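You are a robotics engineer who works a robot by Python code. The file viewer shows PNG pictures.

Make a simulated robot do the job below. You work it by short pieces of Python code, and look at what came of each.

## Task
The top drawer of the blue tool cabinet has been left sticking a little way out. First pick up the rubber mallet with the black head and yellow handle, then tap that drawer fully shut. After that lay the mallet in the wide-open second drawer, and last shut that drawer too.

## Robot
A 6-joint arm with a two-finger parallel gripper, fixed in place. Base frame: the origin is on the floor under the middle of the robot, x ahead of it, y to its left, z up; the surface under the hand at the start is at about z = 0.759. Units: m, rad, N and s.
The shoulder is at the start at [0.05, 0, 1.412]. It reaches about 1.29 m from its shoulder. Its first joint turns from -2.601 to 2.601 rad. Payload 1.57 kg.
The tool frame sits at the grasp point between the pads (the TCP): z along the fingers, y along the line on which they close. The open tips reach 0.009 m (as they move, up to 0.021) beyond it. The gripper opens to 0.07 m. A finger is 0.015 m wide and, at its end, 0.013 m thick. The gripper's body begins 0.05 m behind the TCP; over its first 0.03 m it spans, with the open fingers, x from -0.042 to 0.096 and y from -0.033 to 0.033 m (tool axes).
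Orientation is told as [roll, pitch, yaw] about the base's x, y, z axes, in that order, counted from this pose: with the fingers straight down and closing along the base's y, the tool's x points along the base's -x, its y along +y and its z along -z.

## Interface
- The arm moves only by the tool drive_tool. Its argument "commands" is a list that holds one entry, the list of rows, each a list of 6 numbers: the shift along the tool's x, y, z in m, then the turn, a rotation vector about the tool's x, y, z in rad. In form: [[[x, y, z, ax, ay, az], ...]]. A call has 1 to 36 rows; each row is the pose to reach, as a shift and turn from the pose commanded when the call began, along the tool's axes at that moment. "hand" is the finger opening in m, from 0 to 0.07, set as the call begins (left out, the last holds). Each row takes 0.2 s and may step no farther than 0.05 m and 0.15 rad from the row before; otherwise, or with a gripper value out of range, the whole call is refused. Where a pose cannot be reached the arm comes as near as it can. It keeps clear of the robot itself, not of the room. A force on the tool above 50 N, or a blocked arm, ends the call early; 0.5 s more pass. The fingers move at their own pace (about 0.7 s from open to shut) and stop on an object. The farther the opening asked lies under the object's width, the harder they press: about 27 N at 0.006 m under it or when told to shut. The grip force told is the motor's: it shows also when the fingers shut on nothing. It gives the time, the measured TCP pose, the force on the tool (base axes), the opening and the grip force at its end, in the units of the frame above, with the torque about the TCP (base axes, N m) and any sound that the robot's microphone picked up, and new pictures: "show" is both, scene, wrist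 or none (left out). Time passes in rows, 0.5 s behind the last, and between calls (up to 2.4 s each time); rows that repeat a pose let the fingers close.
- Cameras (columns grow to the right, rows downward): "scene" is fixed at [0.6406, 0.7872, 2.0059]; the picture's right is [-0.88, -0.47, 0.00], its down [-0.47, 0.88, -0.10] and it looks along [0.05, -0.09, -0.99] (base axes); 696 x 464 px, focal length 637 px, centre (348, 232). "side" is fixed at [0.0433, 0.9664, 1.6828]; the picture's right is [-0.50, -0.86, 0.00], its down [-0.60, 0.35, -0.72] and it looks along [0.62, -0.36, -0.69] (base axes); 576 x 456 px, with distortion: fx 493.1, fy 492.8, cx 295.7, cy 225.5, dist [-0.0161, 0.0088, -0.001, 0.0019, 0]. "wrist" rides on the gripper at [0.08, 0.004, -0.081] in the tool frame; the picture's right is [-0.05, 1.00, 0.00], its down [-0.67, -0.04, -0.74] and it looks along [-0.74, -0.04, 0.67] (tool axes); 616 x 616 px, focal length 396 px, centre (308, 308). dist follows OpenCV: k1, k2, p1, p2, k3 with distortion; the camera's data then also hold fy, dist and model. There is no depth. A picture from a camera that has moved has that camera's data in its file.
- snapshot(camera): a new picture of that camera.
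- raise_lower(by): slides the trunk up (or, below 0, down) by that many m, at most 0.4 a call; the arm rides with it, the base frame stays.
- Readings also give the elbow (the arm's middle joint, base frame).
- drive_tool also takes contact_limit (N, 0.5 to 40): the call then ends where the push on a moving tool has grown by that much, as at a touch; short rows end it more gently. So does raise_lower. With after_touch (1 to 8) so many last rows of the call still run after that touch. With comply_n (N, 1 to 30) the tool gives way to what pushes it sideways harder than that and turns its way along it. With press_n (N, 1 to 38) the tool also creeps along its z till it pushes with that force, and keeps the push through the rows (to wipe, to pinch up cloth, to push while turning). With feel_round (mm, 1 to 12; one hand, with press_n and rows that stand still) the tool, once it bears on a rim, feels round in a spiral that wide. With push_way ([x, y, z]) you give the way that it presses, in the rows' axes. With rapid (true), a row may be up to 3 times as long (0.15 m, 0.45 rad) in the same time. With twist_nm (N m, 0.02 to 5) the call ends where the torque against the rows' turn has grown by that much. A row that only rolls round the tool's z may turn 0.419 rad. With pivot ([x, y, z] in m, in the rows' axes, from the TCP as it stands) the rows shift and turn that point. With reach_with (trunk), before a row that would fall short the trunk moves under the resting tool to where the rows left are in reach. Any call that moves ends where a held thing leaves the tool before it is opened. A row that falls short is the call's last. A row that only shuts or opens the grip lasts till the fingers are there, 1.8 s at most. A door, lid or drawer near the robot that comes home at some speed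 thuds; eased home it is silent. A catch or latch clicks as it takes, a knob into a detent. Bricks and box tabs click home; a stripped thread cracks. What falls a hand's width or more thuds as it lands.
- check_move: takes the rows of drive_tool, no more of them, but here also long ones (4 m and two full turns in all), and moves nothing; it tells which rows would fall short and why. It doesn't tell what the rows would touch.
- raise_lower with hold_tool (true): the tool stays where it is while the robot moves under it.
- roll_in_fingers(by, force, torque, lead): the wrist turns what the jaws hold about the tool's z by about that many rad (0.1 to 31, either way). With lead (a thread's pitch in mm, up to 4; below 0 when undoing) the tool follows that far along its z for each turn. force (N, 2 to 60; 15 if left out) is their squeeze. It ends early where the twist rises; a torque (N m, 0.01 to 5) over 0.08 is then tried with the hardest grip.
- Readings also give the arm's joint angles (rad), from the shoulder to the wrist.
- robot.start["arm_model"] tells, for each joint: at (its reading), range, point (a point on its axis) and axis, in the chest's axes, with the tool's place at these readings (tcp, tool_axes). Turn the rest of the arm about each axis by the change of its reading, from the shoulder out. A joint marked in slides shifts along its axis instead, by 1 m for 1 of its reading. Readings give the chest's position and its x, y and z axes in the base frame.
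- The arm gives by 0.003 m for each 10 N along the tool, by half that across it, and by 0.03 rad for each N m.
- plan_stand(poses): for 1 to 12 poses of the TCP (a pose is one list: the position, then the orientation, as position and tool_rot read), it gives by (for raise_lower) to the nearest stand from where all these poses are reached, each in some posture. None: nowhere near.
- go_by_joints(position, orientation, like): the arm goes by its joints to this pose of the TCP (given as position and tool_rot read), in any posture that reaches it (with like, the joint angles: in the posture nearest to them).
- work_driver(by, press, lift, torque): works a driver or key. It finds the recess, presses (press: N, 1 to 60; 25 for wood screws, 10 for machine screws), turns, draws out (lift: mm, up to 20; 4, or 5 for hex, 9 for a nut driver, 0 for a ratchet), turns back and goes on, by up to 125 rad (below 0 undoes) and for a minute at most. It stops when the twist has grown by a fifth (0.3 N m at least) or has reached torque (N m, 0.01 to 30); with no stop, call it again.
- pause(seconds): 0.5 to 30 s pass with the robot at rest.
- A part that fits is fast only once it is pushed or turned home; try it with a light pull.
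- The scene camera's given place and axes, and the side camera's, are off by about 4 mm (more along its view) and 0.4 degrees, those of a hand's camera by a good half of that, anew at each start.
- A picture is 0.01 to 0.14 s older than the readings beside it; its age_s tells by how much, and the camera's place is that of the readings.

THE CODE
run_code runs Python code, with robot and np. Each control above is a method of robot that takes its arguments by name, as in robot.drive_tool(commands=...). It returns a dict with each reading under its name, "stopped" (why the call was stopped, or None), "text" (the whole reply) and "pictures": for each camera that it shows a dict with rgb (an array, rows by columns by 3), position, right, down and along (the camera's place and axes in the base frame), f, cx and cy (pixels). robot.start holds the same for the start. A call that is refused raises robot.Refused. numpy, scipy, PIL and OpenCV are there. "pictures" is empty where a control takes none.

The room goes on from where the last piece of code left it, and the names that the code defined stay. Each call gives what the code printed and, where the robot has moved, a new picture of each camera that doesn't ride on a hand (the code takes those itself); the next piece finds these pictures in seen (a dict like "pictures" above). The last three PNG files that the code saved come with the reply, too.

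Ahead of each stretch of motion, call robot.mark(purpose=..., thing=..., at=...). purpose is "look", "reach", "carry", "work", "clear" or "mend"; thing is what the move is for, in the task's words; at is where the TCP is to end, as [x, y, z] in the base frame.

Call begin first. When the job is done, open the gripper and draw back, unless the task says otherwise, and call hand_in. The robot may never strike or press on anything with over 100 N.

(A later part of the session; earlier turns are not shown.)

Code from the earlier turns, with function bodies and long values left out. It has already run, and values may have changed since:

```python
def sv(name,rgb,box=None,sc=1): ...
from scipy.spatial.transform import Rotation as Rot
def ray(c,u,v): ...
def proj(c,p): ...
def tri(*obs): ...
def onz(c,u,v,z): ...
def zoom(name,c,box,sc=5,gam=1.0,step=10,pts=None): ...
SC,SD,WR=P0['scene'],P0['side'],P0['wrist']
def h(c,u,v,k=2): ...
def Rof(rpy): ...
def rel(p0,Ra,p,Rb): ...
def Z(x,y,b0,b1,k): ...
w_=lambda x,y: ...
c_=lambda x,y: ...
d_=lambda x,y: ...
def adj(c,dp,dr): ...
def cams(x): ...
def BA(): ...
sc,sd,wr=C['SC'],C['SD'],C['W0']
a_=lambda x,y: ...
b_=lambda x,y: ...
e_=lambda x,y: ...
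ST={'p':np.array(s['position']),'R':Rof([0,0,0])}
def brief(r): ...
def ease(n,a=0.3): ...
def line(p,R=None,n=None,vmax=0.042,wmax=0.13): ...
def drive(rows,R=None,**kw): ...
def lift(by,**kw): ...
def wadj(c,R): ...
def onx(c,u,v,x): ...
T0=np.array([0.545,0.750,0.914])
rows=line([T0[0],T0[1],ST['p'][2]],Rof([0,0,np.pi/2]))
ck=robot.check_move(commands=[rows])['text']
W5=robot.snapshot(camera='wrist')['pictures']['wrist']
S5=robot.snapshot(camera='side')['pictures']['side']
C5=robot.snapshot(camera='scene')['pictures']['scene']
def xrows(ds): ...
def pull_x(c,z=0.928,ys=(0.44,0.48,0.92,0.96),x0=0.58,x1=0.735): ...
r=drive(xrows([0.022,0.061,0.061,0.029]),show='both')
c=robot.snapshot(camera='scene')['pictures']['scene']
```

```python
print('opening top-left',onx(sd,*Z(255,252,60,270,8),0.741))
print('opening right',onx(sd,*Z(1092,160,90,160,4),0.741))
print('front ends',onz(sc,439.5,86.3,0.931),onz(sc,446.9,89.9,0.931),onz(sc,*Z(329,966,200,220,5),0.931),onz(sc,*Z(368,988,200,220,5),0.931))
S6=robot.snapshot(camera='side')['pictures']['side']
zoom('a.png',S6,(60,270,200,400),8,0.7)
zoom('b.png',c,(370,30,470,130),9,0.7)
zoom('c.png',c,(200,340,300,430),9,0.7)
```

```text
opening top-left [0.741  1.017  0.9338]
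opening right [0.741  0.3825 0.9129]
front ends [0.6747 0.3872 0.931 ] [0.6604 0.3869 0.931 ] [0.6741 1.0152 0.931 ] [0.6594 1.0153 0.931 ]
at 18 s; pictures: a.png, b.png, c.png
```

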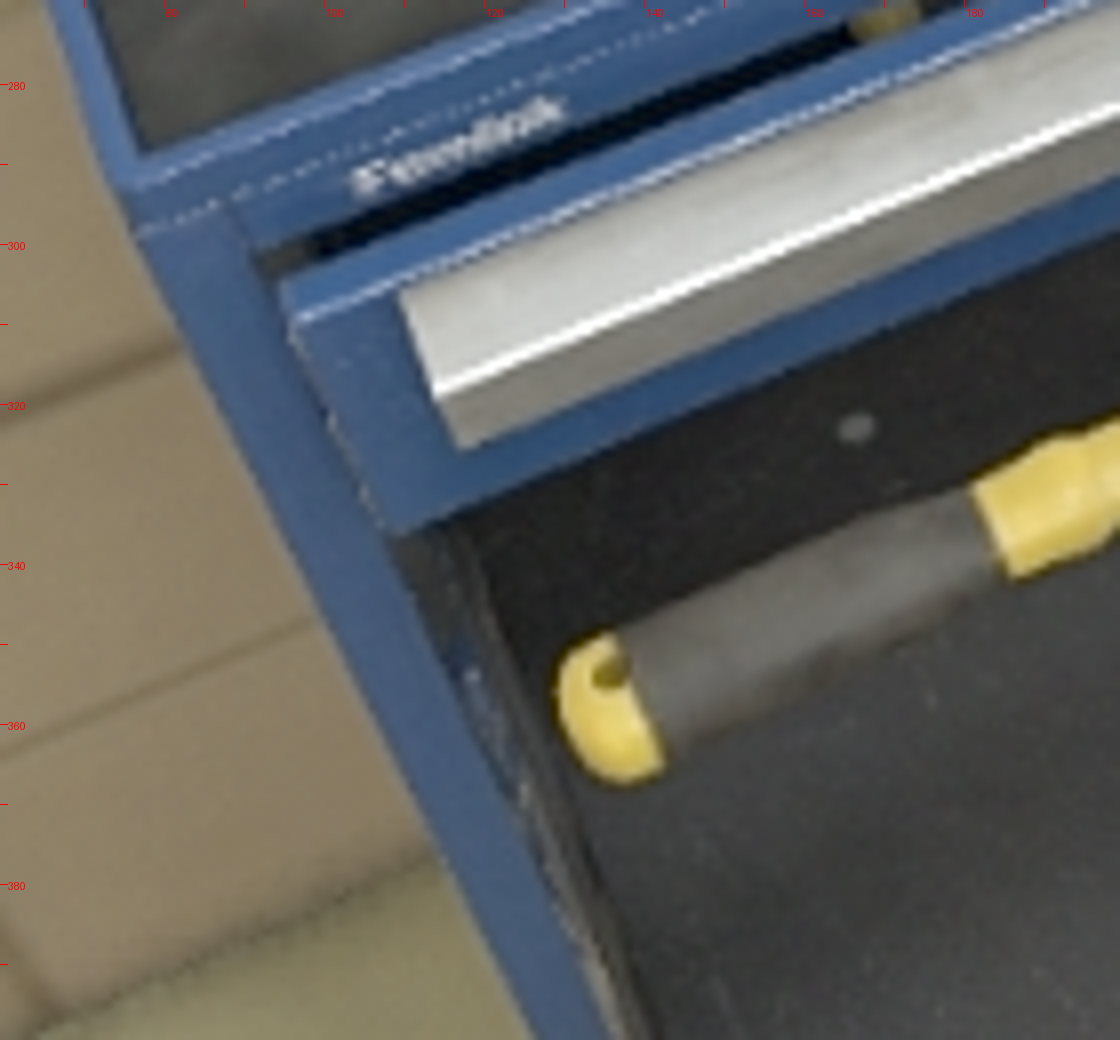

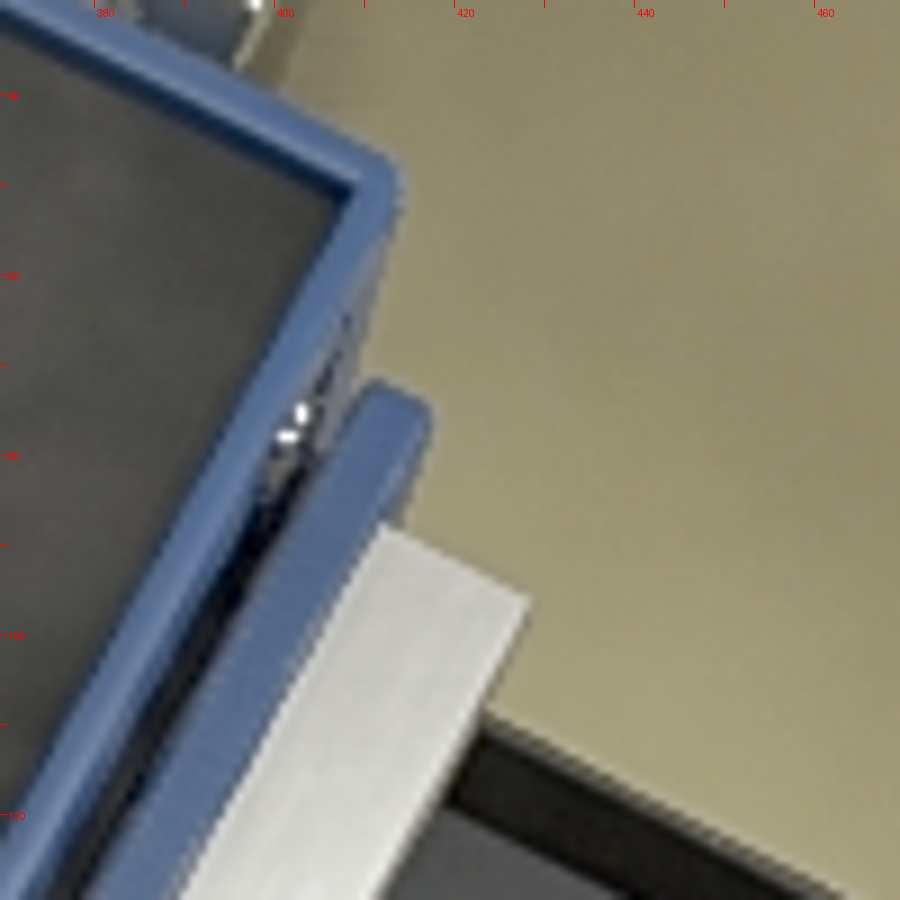

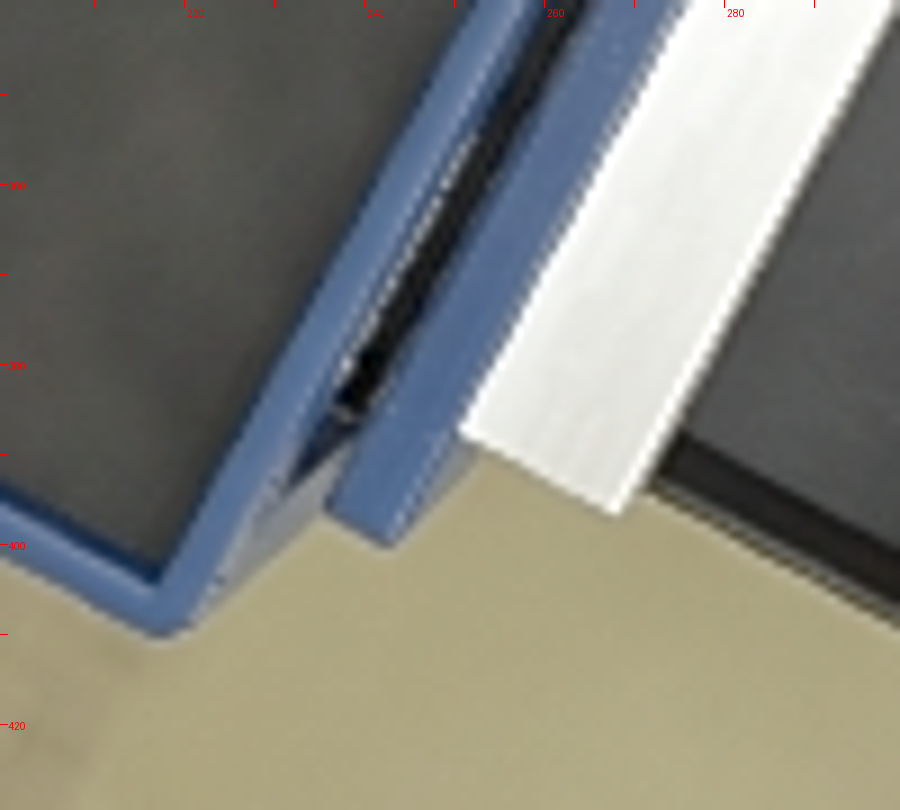

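```python
robot.mark(purpose='work',thing='top drawer',at=[0.622,0.750,0.914])
r=drive(xrows([0.024,0.060,0.060,0.025]),show='both')
c=robot.snapshot(camera='scene')['pictures']['scene']
print('after',pull_x(c,x1=0.745))
sv('a.png',r['pictures']['wrist']['rgb'])
S6=robot.snapshot(camera='side')['pictures']['side']
zoom('b.png',S6,(60,270,200,400),8,0.7)
zoom('c.png',c,(200,130,500,440),4,0.7)
```

```text
{'stopped': None, 'clock': 20.0, 'position': [0.623, 0.7513, 0.9136], 'tool_rot': [0.0, -0.001, 1.569], 'wrist_force': [-0.1, -0.1, -4.3], 'ft_torque': [0.06, -0.02, 0.0], 'width': 0.0228, 'grasp_force': 26.4, 'joint angles': [-0.918, 0.0, 0.23, 0.234, 0.0, -1.571, -0.651]}
   ["joints allow a turn about the tool's z of: [3.665, -2.269]", 'heard: click']
after [(0.7062, 0.7385), (0.7062, 0.7392), (0.705, 0.7392), (0.705, 0.7395)]
at 20 s; pictures: scene, side, a.png, b.png, c.png
```

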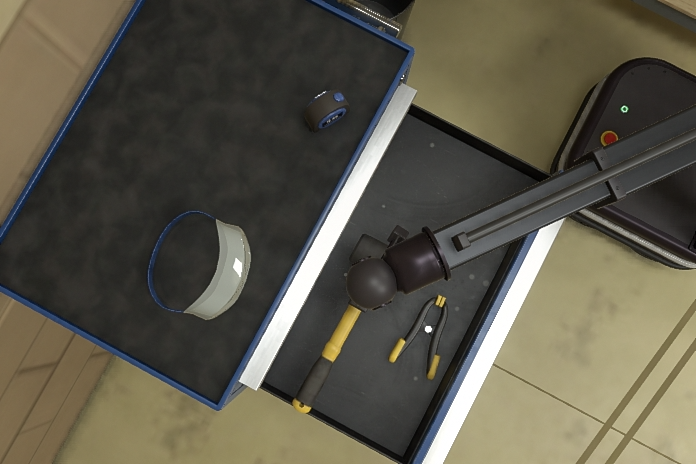

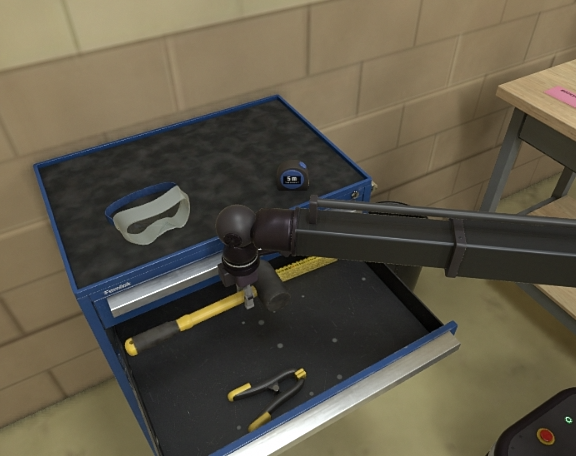

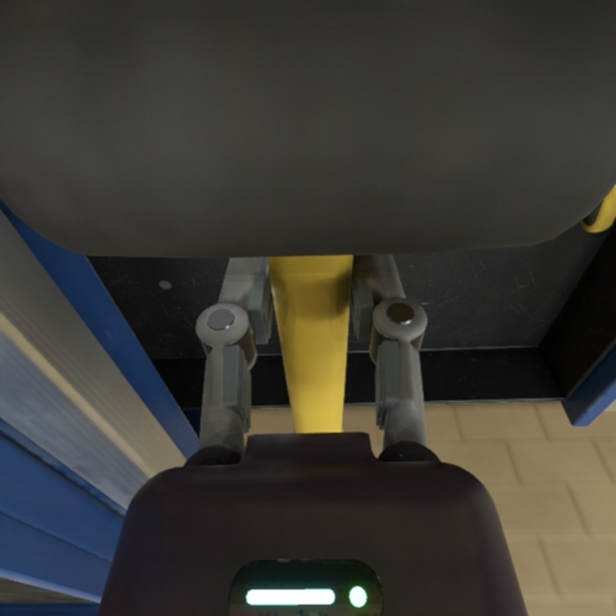

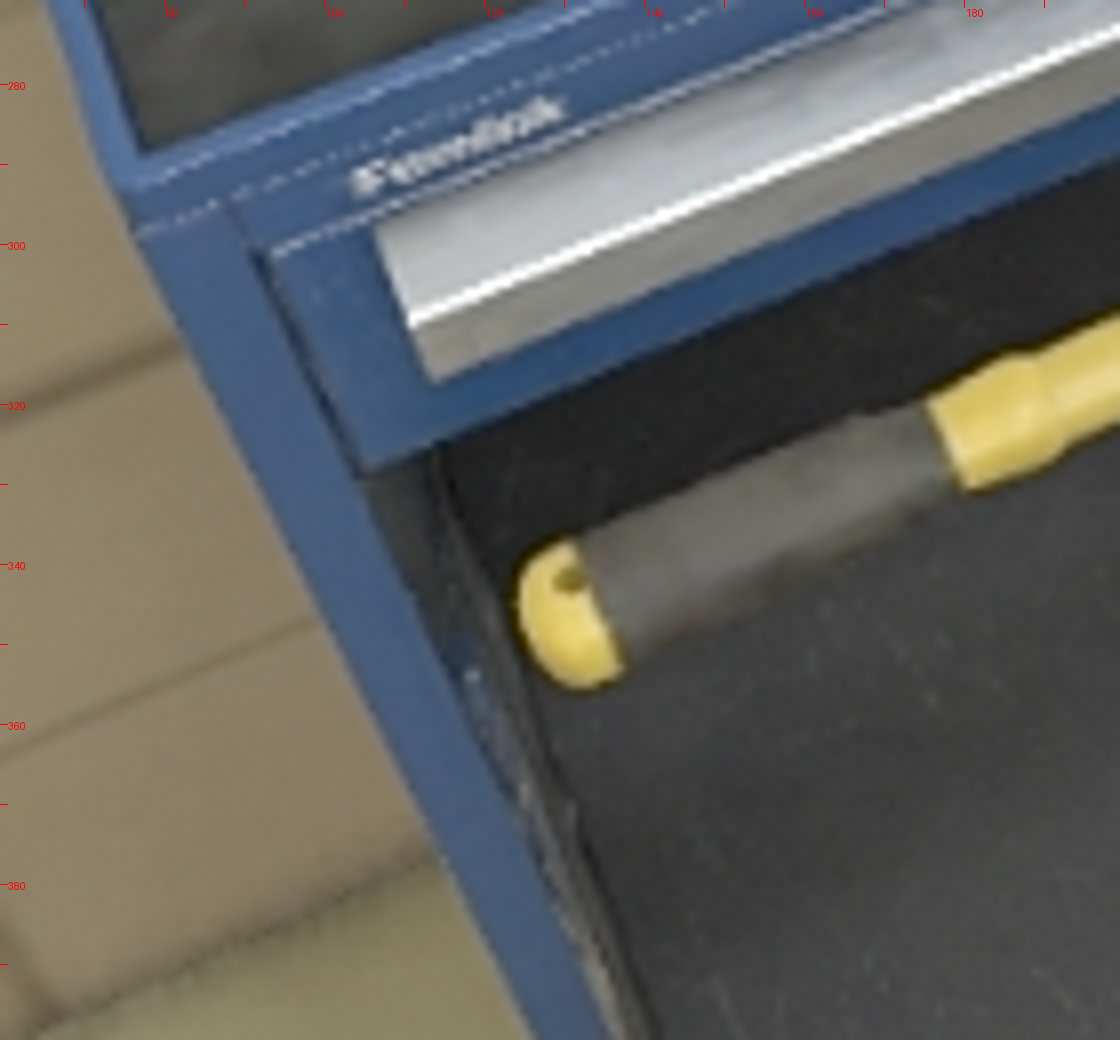

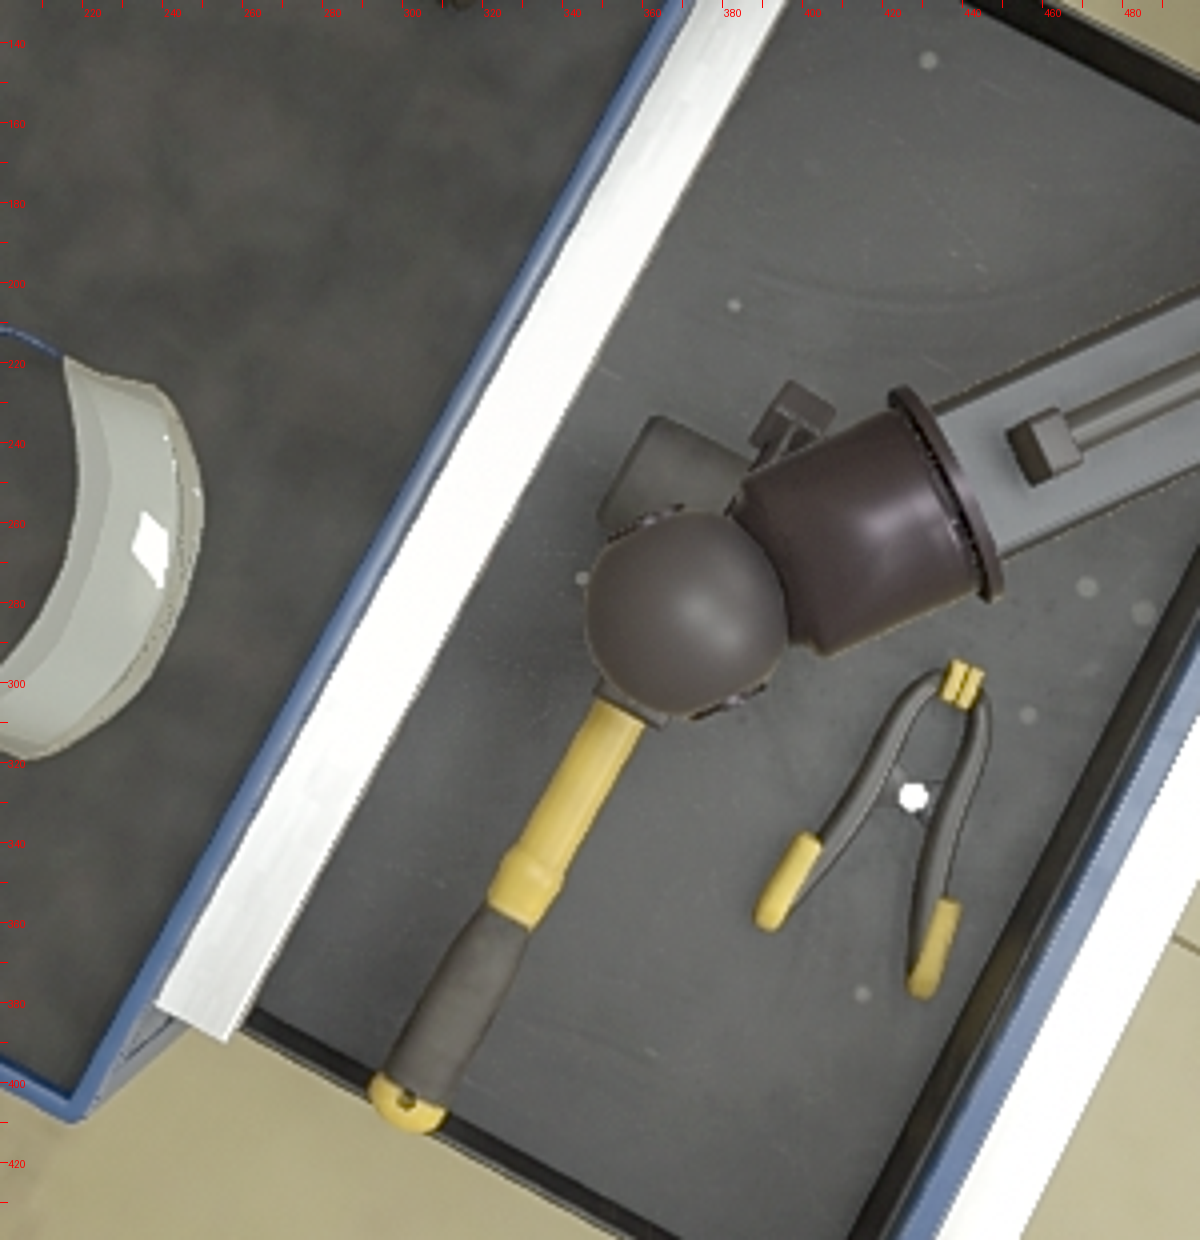

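```python
zoom('b.png',S6,(200,220,380,340),7,0.7)
print('rule',[onz(sd,u,v,0.765) for u,v in((278,281),(337,261),(300,275))])
print('clamp',[onz(sc,*Z(x,y,200,130,4),0.775) for x,y in((755,915),(810,832),(950,660),(925,998))])
print('handle hole',tri((sc,)+Z(406,1100,200,130,4),(sd,)+Z(570,578,60,270,8)))
print('collar',tri((sc,)+Z(524,885,200,130,4),(sd,)+Z(1000,420,60,270,8)))
print('side walls',onz(sc,*Z(500,1135,200,130,4),0.82),onz(sc,*Z(700,628,370,30,5),0.82))
```

```text
rule [array([0.7317, 0.6221, 0.765 ]), array([0.7143, 0.4634, 0.765 ]), array([0.7213, 0.5667, 0.765 ])]
clamp [array([0.5215, 0.8494, 0.775 ]), array([0.5165, 0.8025, 0.775 ]), array([0.495 , 0.6983, 0.775 ]), array([0.4324, 0.8457, 0.775 ])]
handle hole (array([0.6284, 0.9786, 0.9154]), [[0.0, -0.0], [-0.0, -0.0]])
collar (array([0.6267, 0.8775, 0.9068]), [[0.2, -0.1], [-0.2, 0.0]])
side walls [0.5822 0.9888 0.82  ] [0.4996 0.4029 0.82  ]
at 20 s; pictures: b.png
```

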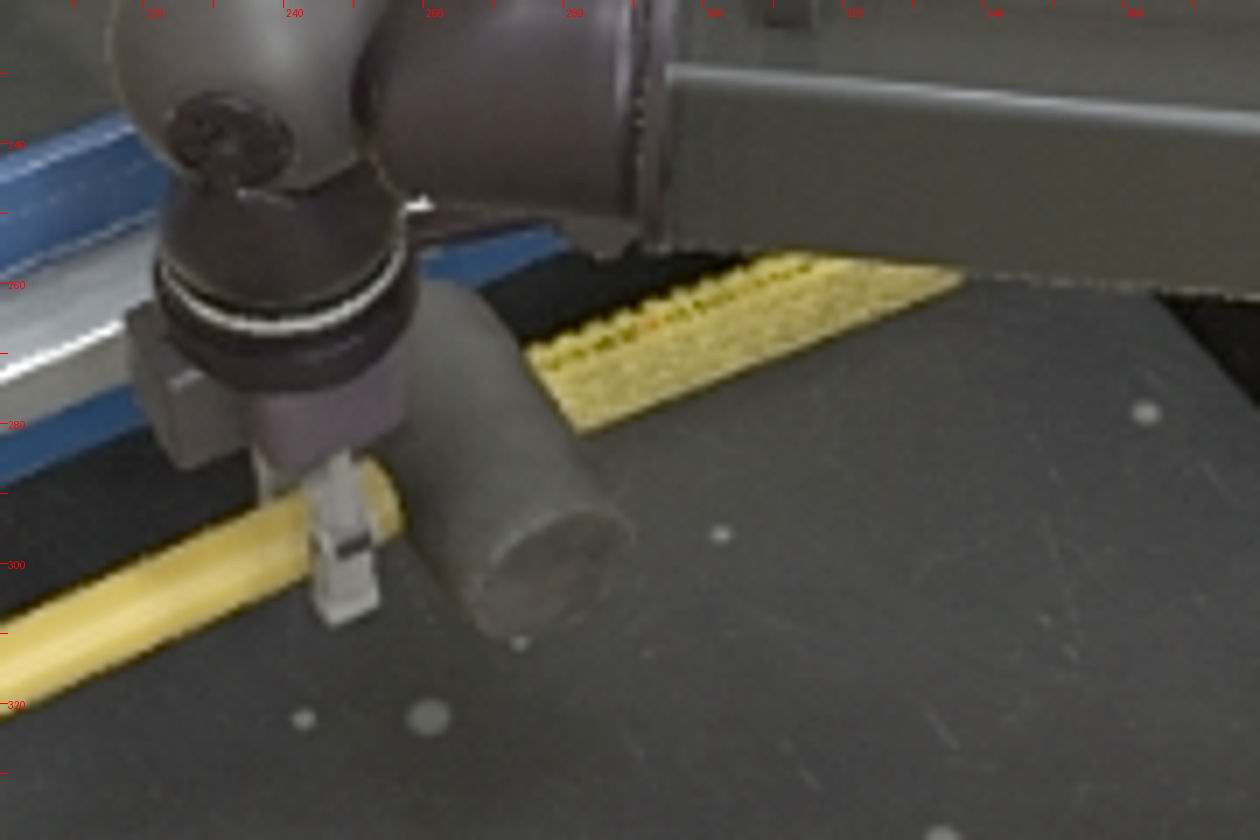

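```python
robot.mark(purpose='carry',thing='rubber mallet',at=[0.612,0.665,0.786])
r=drive(line([0.612,0.665,ST['p'][2]],n=4))
r=lift(0.797-ST['p'][2])
r=lift(-0.016,contact_limit=3.0)
W7=robot.snapshot(camera='wrist')['pictures']['wrist']
sv('a.png',W7['rgb'])
S7=robot.snapshot(camera='side')['pictures']['side']
zoom('b.png',S7,(120,220,420,440),4,0.7)
```

```text
{'stopped': None, 'clock': 21.3, 'position': [0.6114, 0.6634, 0.9136], 'tool_rot': [0.0, -0.001, 1.569], 'wrist_force': [-0.1, 0.2, -4.9], 'ft_torque': [0.04, -0.03, 0.01], 'width': 0.0228, 'grasp_force': 27.2, 'joint angles': [-0.869, 0.0, 0.192, 0.195, 0.0, -1.571, -0.702]}
   ["joints allow a turn about the tool's z of: [3.665, -2.269]"]
{'stopped': None, 'clock': 23.1, 'position': [0.6106, 0.6644, 0.7976], 'tool_rot': [0.0, -0.001, 1.569], 'wrist_force': [0.5, 0.4, -4.5], 'ft_torque': [0.05, 0.02, 0.01], 'width': 0.0228, 'grasp_force': 26.7, 'joint angles': [-0.869, 0.0, 0.192, 0.195, 0.0, -1.571, -0.7]}
{'stopped': 'the force on the tool changed by as much as was asked; the commanded pose is now the measured one', 'clock': 24.6, 'position': [0.6111, 0.6638, 0.7895], 'tool_rot': [0.0, -0.001, 1.569], 'wrist_force': [-0.1, -0.8, -4.6], 'ft_torque': [0.05, 0.02, -0.02], 'width': 0.022, 'grasp_force': 26.8, 'joint angles': [-0.869, 0.0, 0.192, 0.195, 0.0, -1.571, -0.7]}
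   ['stopped: the force on the tool changed by as much as was asked; the commanded pose is now the measured one']
at 25 s; pictures: scene, side, a.png, b.png
```

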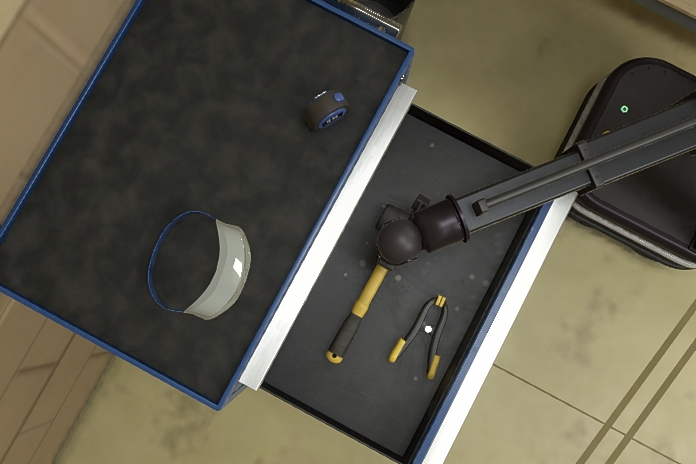

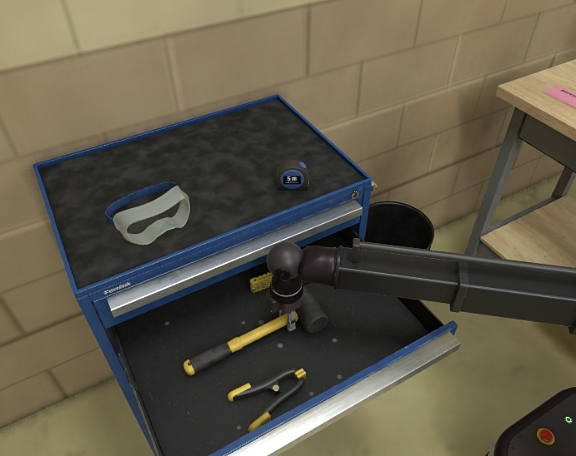

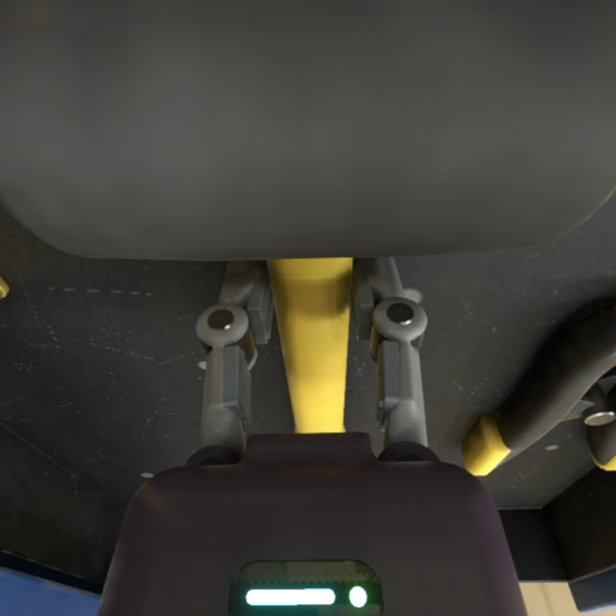

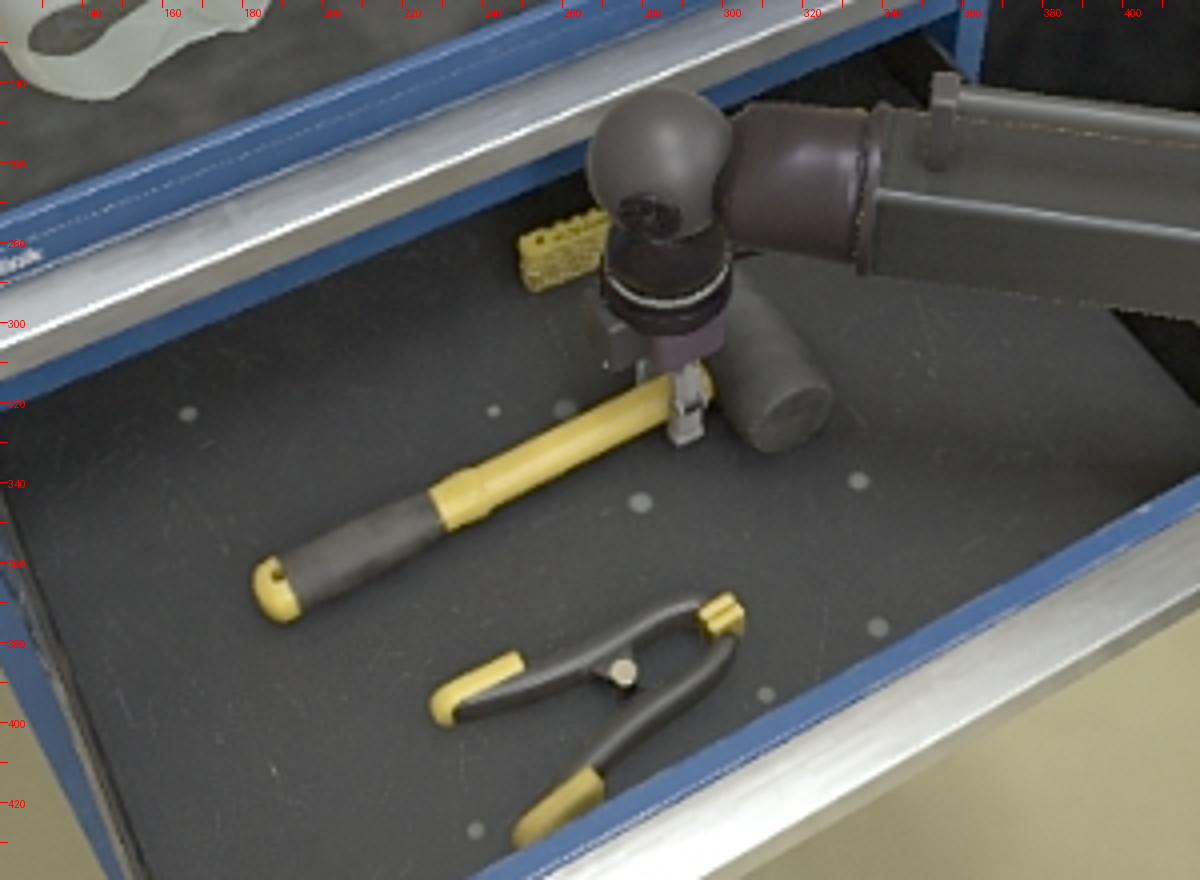

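```python
robot.mark(purpose='carry',thing='rubber mallet',at=[0.611,0.664,0.787])
r=lift(-0.0025)
assert r['wrist_force'][2]<15
robot.mark(purpose='clear',thing='rubber mallet',at=[0.611,0.664,0.860])
r=drive([[0,0,0,0,0,0]],hand=0.046)
r=lift(0.073)
W8=robot.snapshot(camera='wrist')['pictures']['wrist']
sv('a.png',W8['rgb'])
S8=robot.snapshot(camera='side')['pictures']['side']
zoom('b.png',S8,(120,220,420,440),4,0.7)
```

```text
{'stopped': None, 'clock': 25.3, 'position': [0.6119, 0.6624, 0.7879], 'tool_rot': [0.0, -0.001, 1.569], 'wrist_force': [-1.0, 0.9, -4.4], 'ft_torque': [0.01, 0.02, -0.01], 'width': 0.022, 'grasp_force': 26.4, 'joint angles': [-0.869, 0.0, 0.192, 0.195, 0.0, -1.571, -0.7]}
{'stopped': None, 'clock': 26.5, 'position': [0.61, 0.6629, 0.7877], 'tool_rot': [0.0, -0.001, 1.569], 'wrist_force': [0.2, 0.3, 1.0], 'ft_torque': [-0.02, 0.01, -0.01], 'width': 0.046, 'grasp_force': 0.1, 'joint angles': [-0.869, 0.0, 0.192, 0.195, 0.0, -1.571, -0.7]}
   ['mean force: [0.1, 0.11, -0.92]', "joints allow a turn about the tool's z of: [3.665, -2.269]"]
{'stopped': None, 'clock': 27.9, 'position': [0.6107, 0.6635, 0.8592], 'tool_rot': [0.0, 0.001, 1.569], 'wrist_force': [0.1, -0.1, -0.1], 'ft_torque': [0.0, 0.01, 0.0], 'width': 0.046, 'grasp_force': 0.0, 'joint angles': [-0.869, 0.0, 0.192, 0.195, 0.0, -1.571, -0.7]}
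at 28 s; pictures: scene, side, a.png, b.png
```

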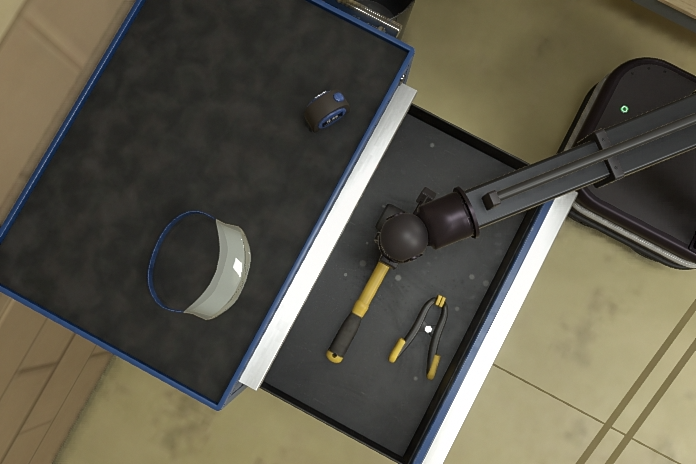

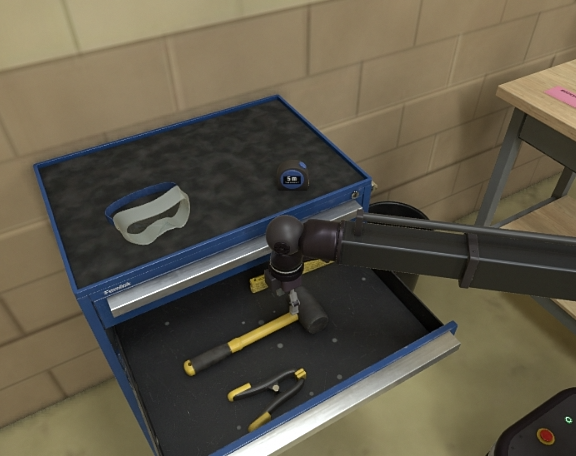

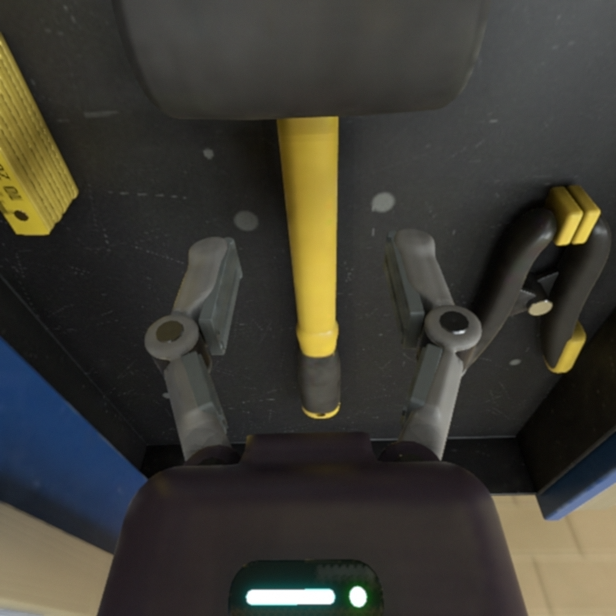

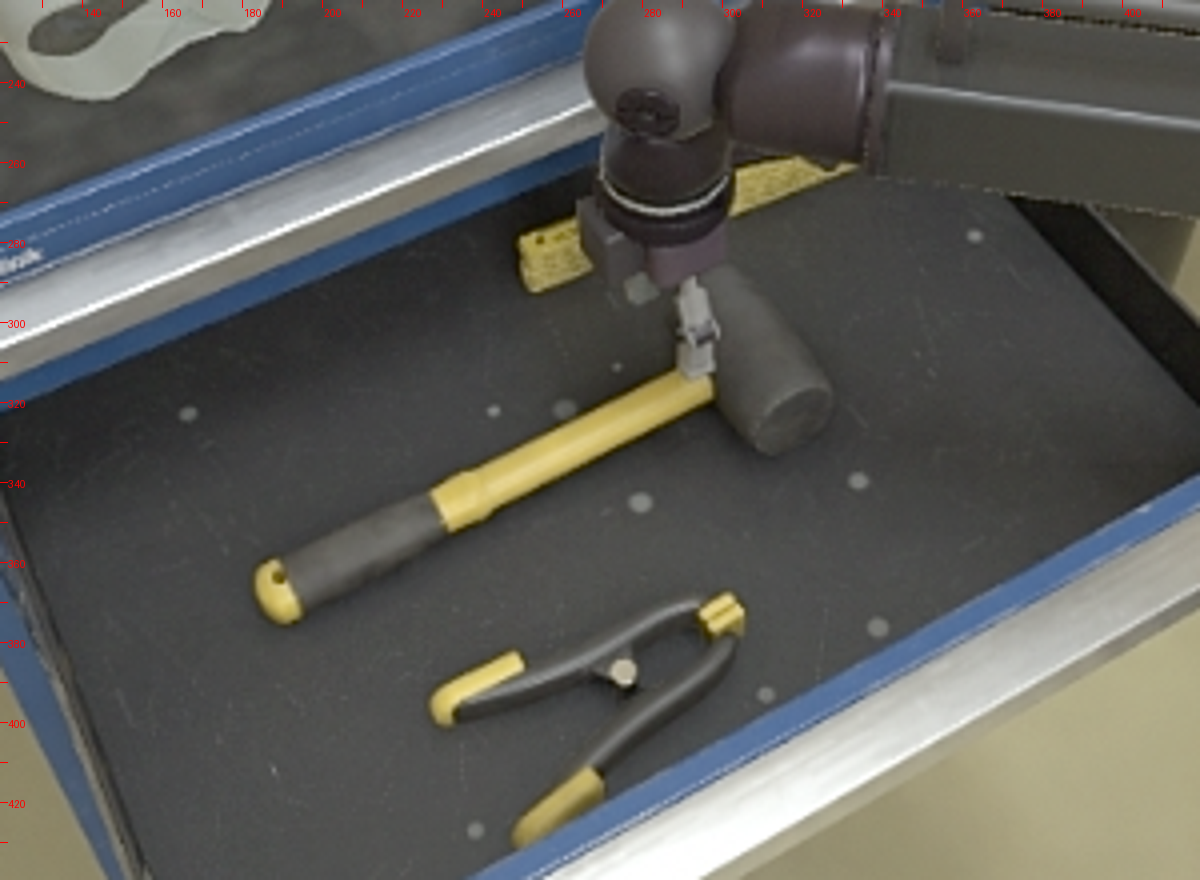

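```python
from scipy.spatial.transform import Slerp
L=0.186;tilt=np.radians(52)
Rp=Rof([0,-tilt,0])
def wpath(p_xy,R1,n):
    w0=ST['p']-L*ST['R'][:,2]
    w1=np.r_[np.array(p_xy)-L*R1[:2,2],w0[2]]
    sl=Slerp([0,1],Rot.from_matrix([ST['R'],R1]));rows=[];pts=[]
    for t in ease(n,0.25):
        t=min(t,1);R=sl(t).as_matrix();p=w0+(w1-w0)*t+L*R[:,2]
        rows.append(rel(ST['p'],ST['R'],p,R));pts.append(np.r_[p,p+0.021*R[:,2],p+R@[0.096,0,-0.06]])
    return rows,np.array(pts)
rows,pts=wpath([0.312,0.690],Rp,18)
np.set_printoptions(suppress=True,linewidth=150)
print(pts.round(3))
d=np.diff(np.vstack([np.zeros(6),rows]),axis=0);print(np.linalg.norm(d[:,:3],axis=1).max(),np.linalg.norm(d[:,3:],axis=1).max())
print(robot.check_move(commands=[rows])['text'])
print(robot.check_move(commands=[rows+[rel(ST['p'],ST['R'],[x,0.69,pts[-1,2]],Rp) for x in (0.4,0.5,0.6,0.70)]])['text'])
print('pull2 lower',onx(sd,*Z(697,945,320,160,5),0.357))
```

```text
[[0.608 0.665 0.859 0.608 0.665 0.838 0.607 0.568 0.919]
 [0.6   0.669 0.859 0.601 0.669 0.838 0.594 0.571 0.917]
 [0.588 0.675 0.86  0.589 0.676 0.839 0.574 0.576 0.914]
 [0.571 0.683 0.861 0.573 0.684 0.84  0.547 0.584 0.911]
 [0.55  0.691 0.863 0.554 0.694 0.842 0.514 0.593 0.906]
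 [0.529 0.699 0.866 0.534 0.702 0.846 0.48  0.603 0.902]
 [0.509 0.705 0.87  0.515 0.708 0.851 0.448 0.614 0.898]
 [0.489 0.709 0.875 0.496 0.713 0.856 0.417 0.624 0.895]
 [0.468 0.712 0.881 0.477 0.716 0.863 0.387 0.634 0.893]
 [0.447 0.713 0.887 0.458 0.717 0.87  0.358 0.644 0.891]
 [0.426 0.713 0.894 0.438 0.716 0.877 0.33  0.653 0.889]
 [0.404 0.711 0.902 0.417 0.714 0.885 0.302 0.663 0.889]
 [0.381 0.707 0.909 0.395 0.709 0.894 0.276 0.671 0.889]
 [0.358 0.702 0.917 0.373 0.704 0.902 0.251 0.678 0.889]
 [0.338 0.697 0.923 0.354 0.698 0.909 0.231 0.684 0.89 ]
 [0.324 0.693 0.927 0.34  0.694 0.914 0.217 0.687 0.891]
 [0.315 0.691 0.93  0.331 0.691 0.917 0.208 0.689 0.892]
 [0.312 0.69  0.931 0.329 0.69  0.918 0.206 0.69  0.892]]
0.025013162072657455 0.13067914505918318
every row is in reach
every row is in reach
pull2 lower [0.357  0.4071 0.8096]
at 28 s; pictures: scene, side
```

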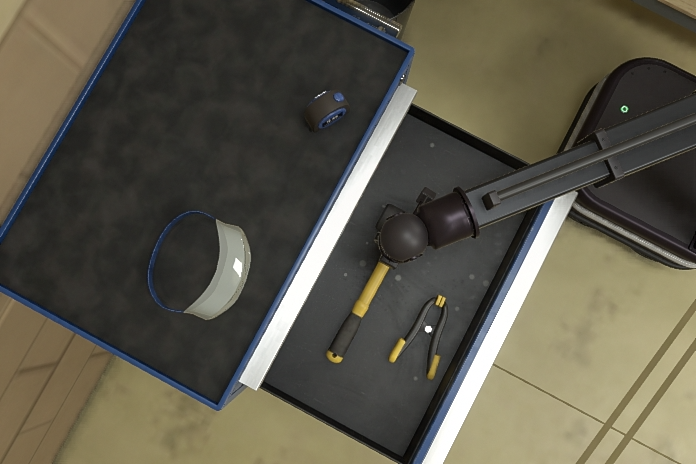

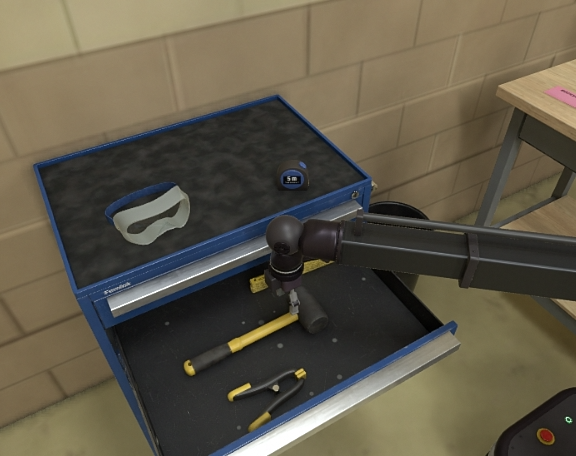

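```python
robot.mark(purpose='reach',thing='second drawer',at=[0.312,0.690,0.827])
r=drive(rows,hand=0.0)
assert r['stopped'] is None and abs(r['position'][0]-0.312)<0.005
r=lift(0.827-ST['p'][2])
W9=robot.snapshot(camera='wrist')['pictures']['wrist']
sv('a.png',W9['rgb'],sc=1.5)
S9=robot.snapshot(camera='side')['pictures']['side']
zoom('b.png',S9,(276,256,576,456),4,0.7)
C9=robot.snapshot(camera='scene')['pictures']['scene']
zoom('c.png',C9,(440,240,696,464),4,0.7)
```

```text
{'stopped': None, 'clock': 31.8, 'position': [0.3124, 0.6897, 0.9311], 'tool_rot': [-0.006, -0.906, 0.004], 'wrist_force': [0.2, 0.0, 0.0], 'ft_torque': [-0.02, 0.02, 0.0], 'width': 0.0, 'grasp_force': 16.9, 'joint angles': [-1.405, 0.0, 0.108, 0.112, -0.901, -1.443, 1.466]}
   ["joints allow a turn about the tool's z of: [1.396, -4.363]"]
{'stopped': None, 'clock': 33.6, 'position': [0.3121, 0.6903, 0.826], 'tool_rot': [-0.006, -0.908, 0.004], 'wrist_force': [-0.1, -0.1, 0.1], 'ft_torque': [0.0, 0.01, 0.01], 'width': 0.0, 'grasp_force': 17.3, 'joint angles': [-1.405, 0.0, 0.108, 0.112, -0.899, -1.442, 1.464]}
at 34 s; pictures: scene, side, a.png, b.png, c.png
```

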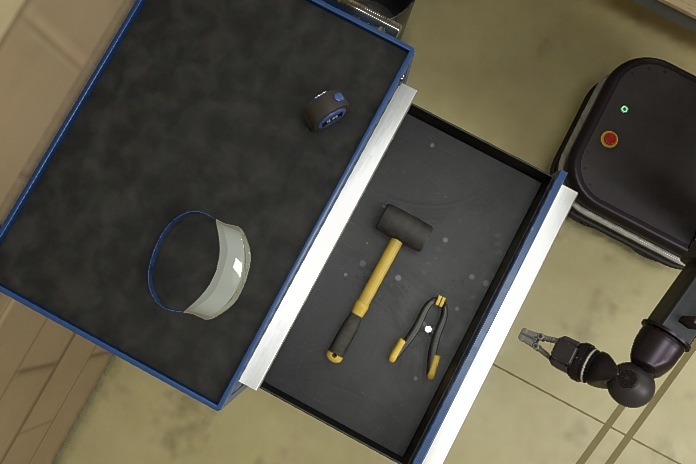

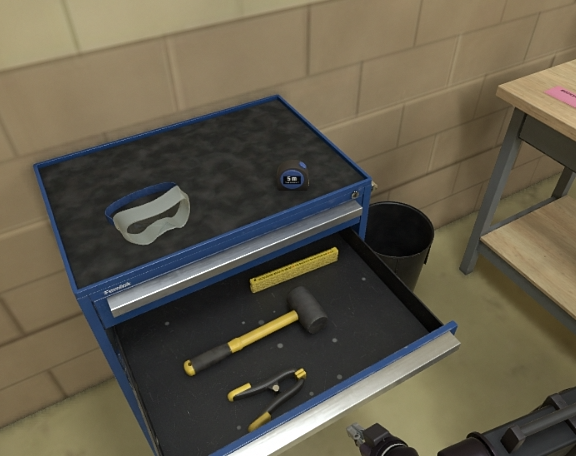

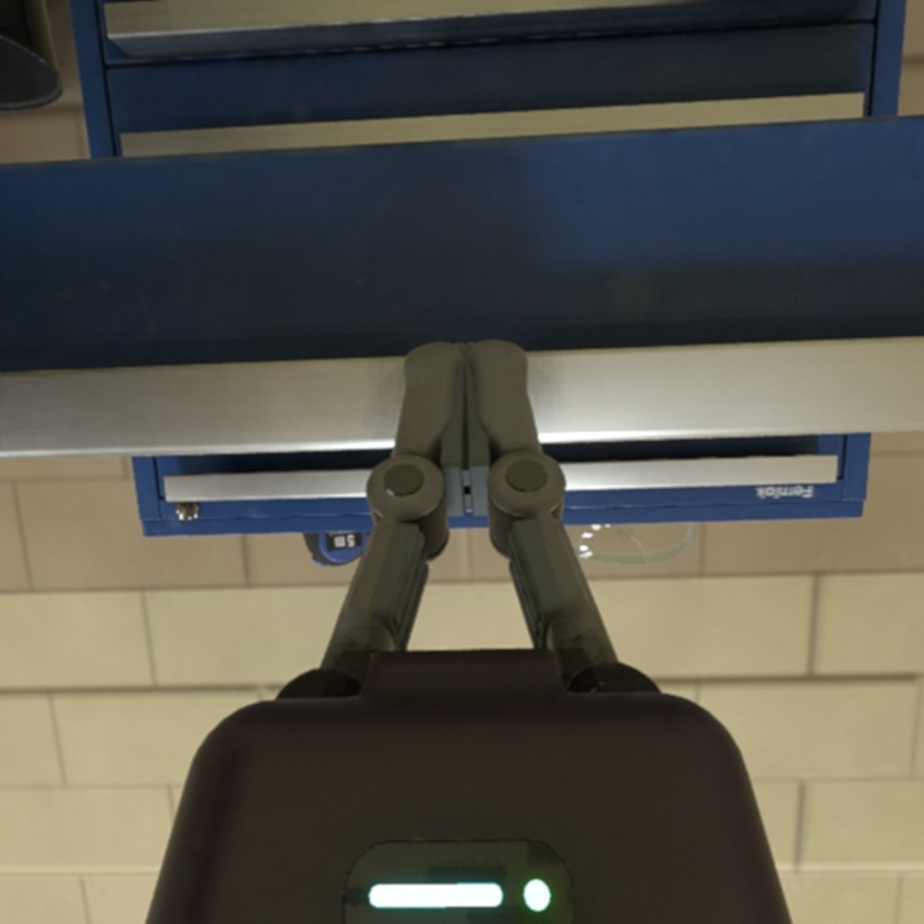

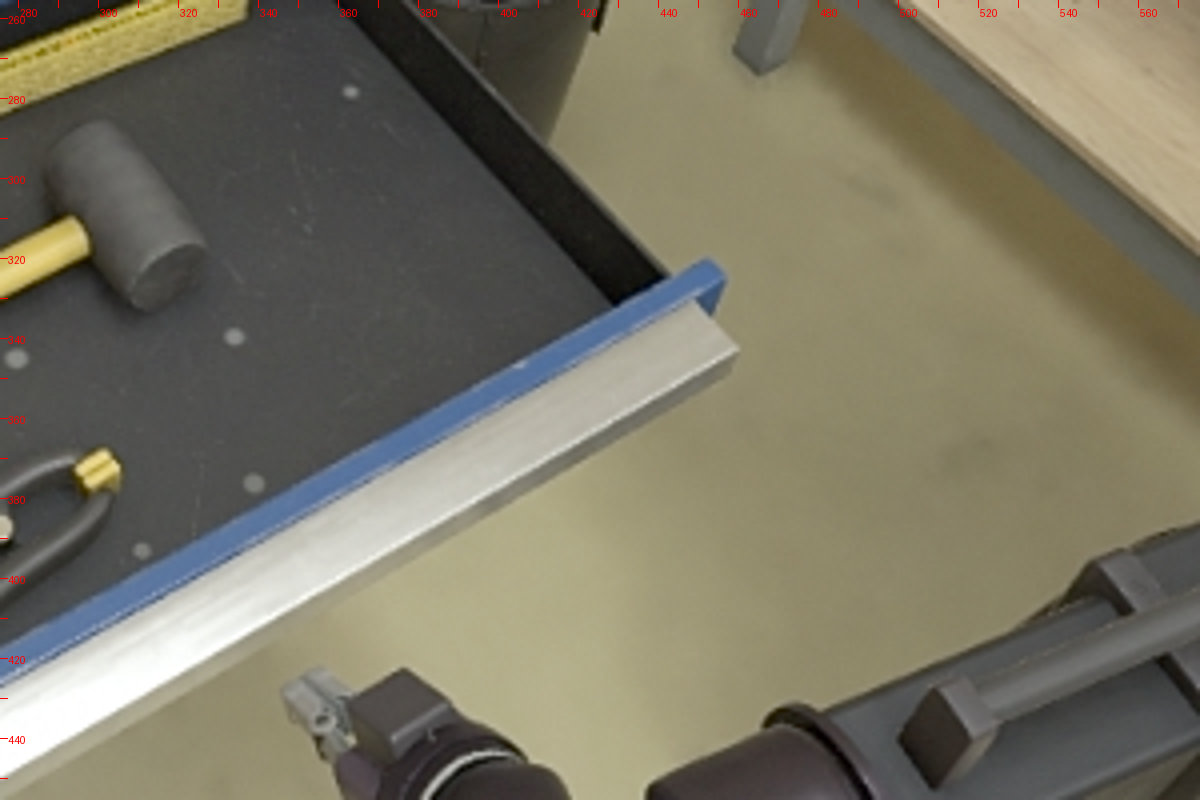

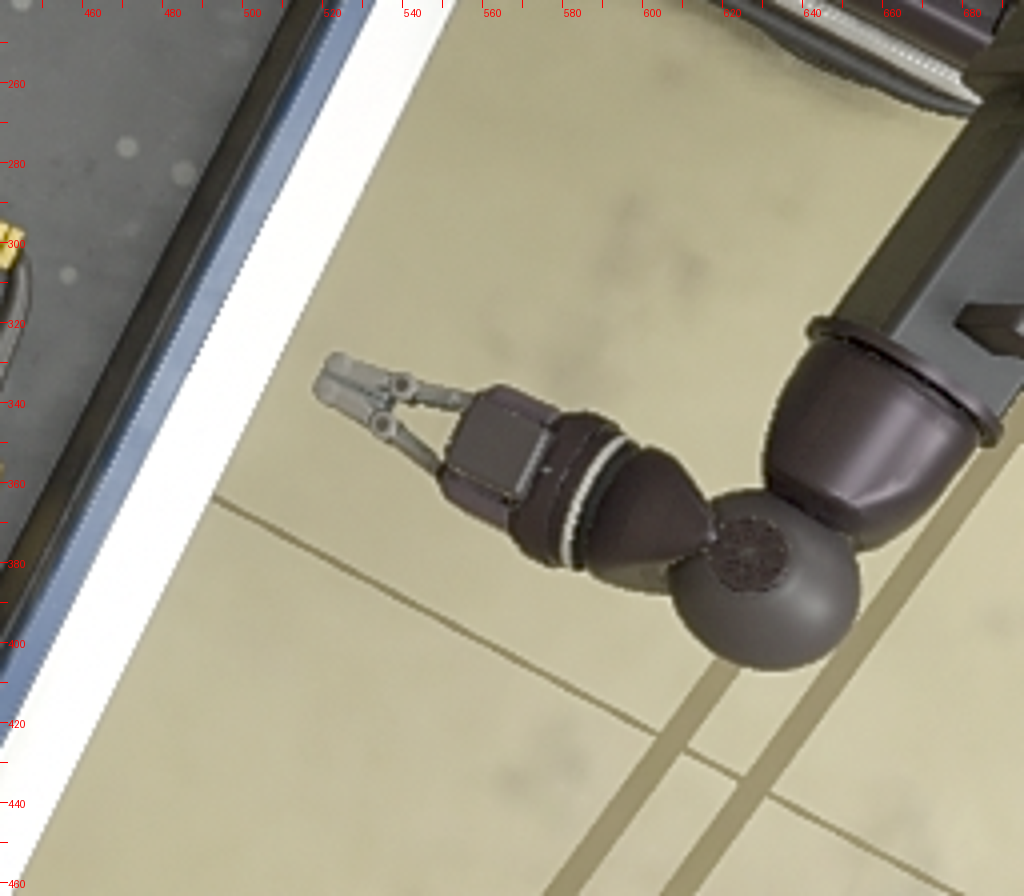

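```python
w9=wadj(W9,ST['R'])
lo,hi=onx(*h(w9,465,354,1.5),0.357),onx(*h(w9,465,445,1.5),0.357)
print(lo,hi,'tip',ST['p']+0.02*ST['R'][:,2])
assert 0.803<lo[2]<0.816
steps=np.array([8,9,8,8,12,18,24,28,28,28,28,28,28,28,24,20,14,8,4])*1e-3
ds=np.cumsum(steps);print(ds[-1])
rows=xrows(ds)
ck=robot.check_move(commands=[rows])['text'];print(ck);assert 'every row' in ck
robot.mark(purpose='work',thing='second drawer',at=[float(ST['p'][0]+ds[-1]),0.690,0.827])
r=drive(rows,show='wrist')
C10=robot.snapshot(camera='scene')['pictures']['scene']
print(pull_x(C10,z=0.833,ys=(0.44,0.48,0.92,0.96),x0=0.6,x1=0.72))
sv('a.png',r['pictures']['wrist']['rgb'],sc=1.5)
zoom('c.png',C10,(200,130,500,440),4,0.7)
```

```text
[0.357  0.6882 0.8123] [0.357  0.6873 0.8363] tip [0.32786022 0.6903     0.81368677]
0.3530000000000001
every row is in reach
{'stopped': None, 'clock': 37.8, 'position': [0.6634, 0.6907, 0.8263], 'tool_rot': [-0.008, -0.903, 0.004], 'wrist_force': [-4.6, -0.2, 0.3], 'ft_torque': [-0.04, 0.04, 0.03], 'width': 0.0, 'grasp_force': 20.9, 'joint angles': [-0.974, 0.0, 0.176, 0.178, -0.812, -1.115, 1.171]}
   ["joints allow a turn about the tool's z of: [1.745, -4.189]"]
[(0.6, 0.7197), (0.6, 0.7197), (0.6, 0.7197), (0.6, 0.7197)]
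at 38 s; pictures: scene, side, a.png, c.png
```

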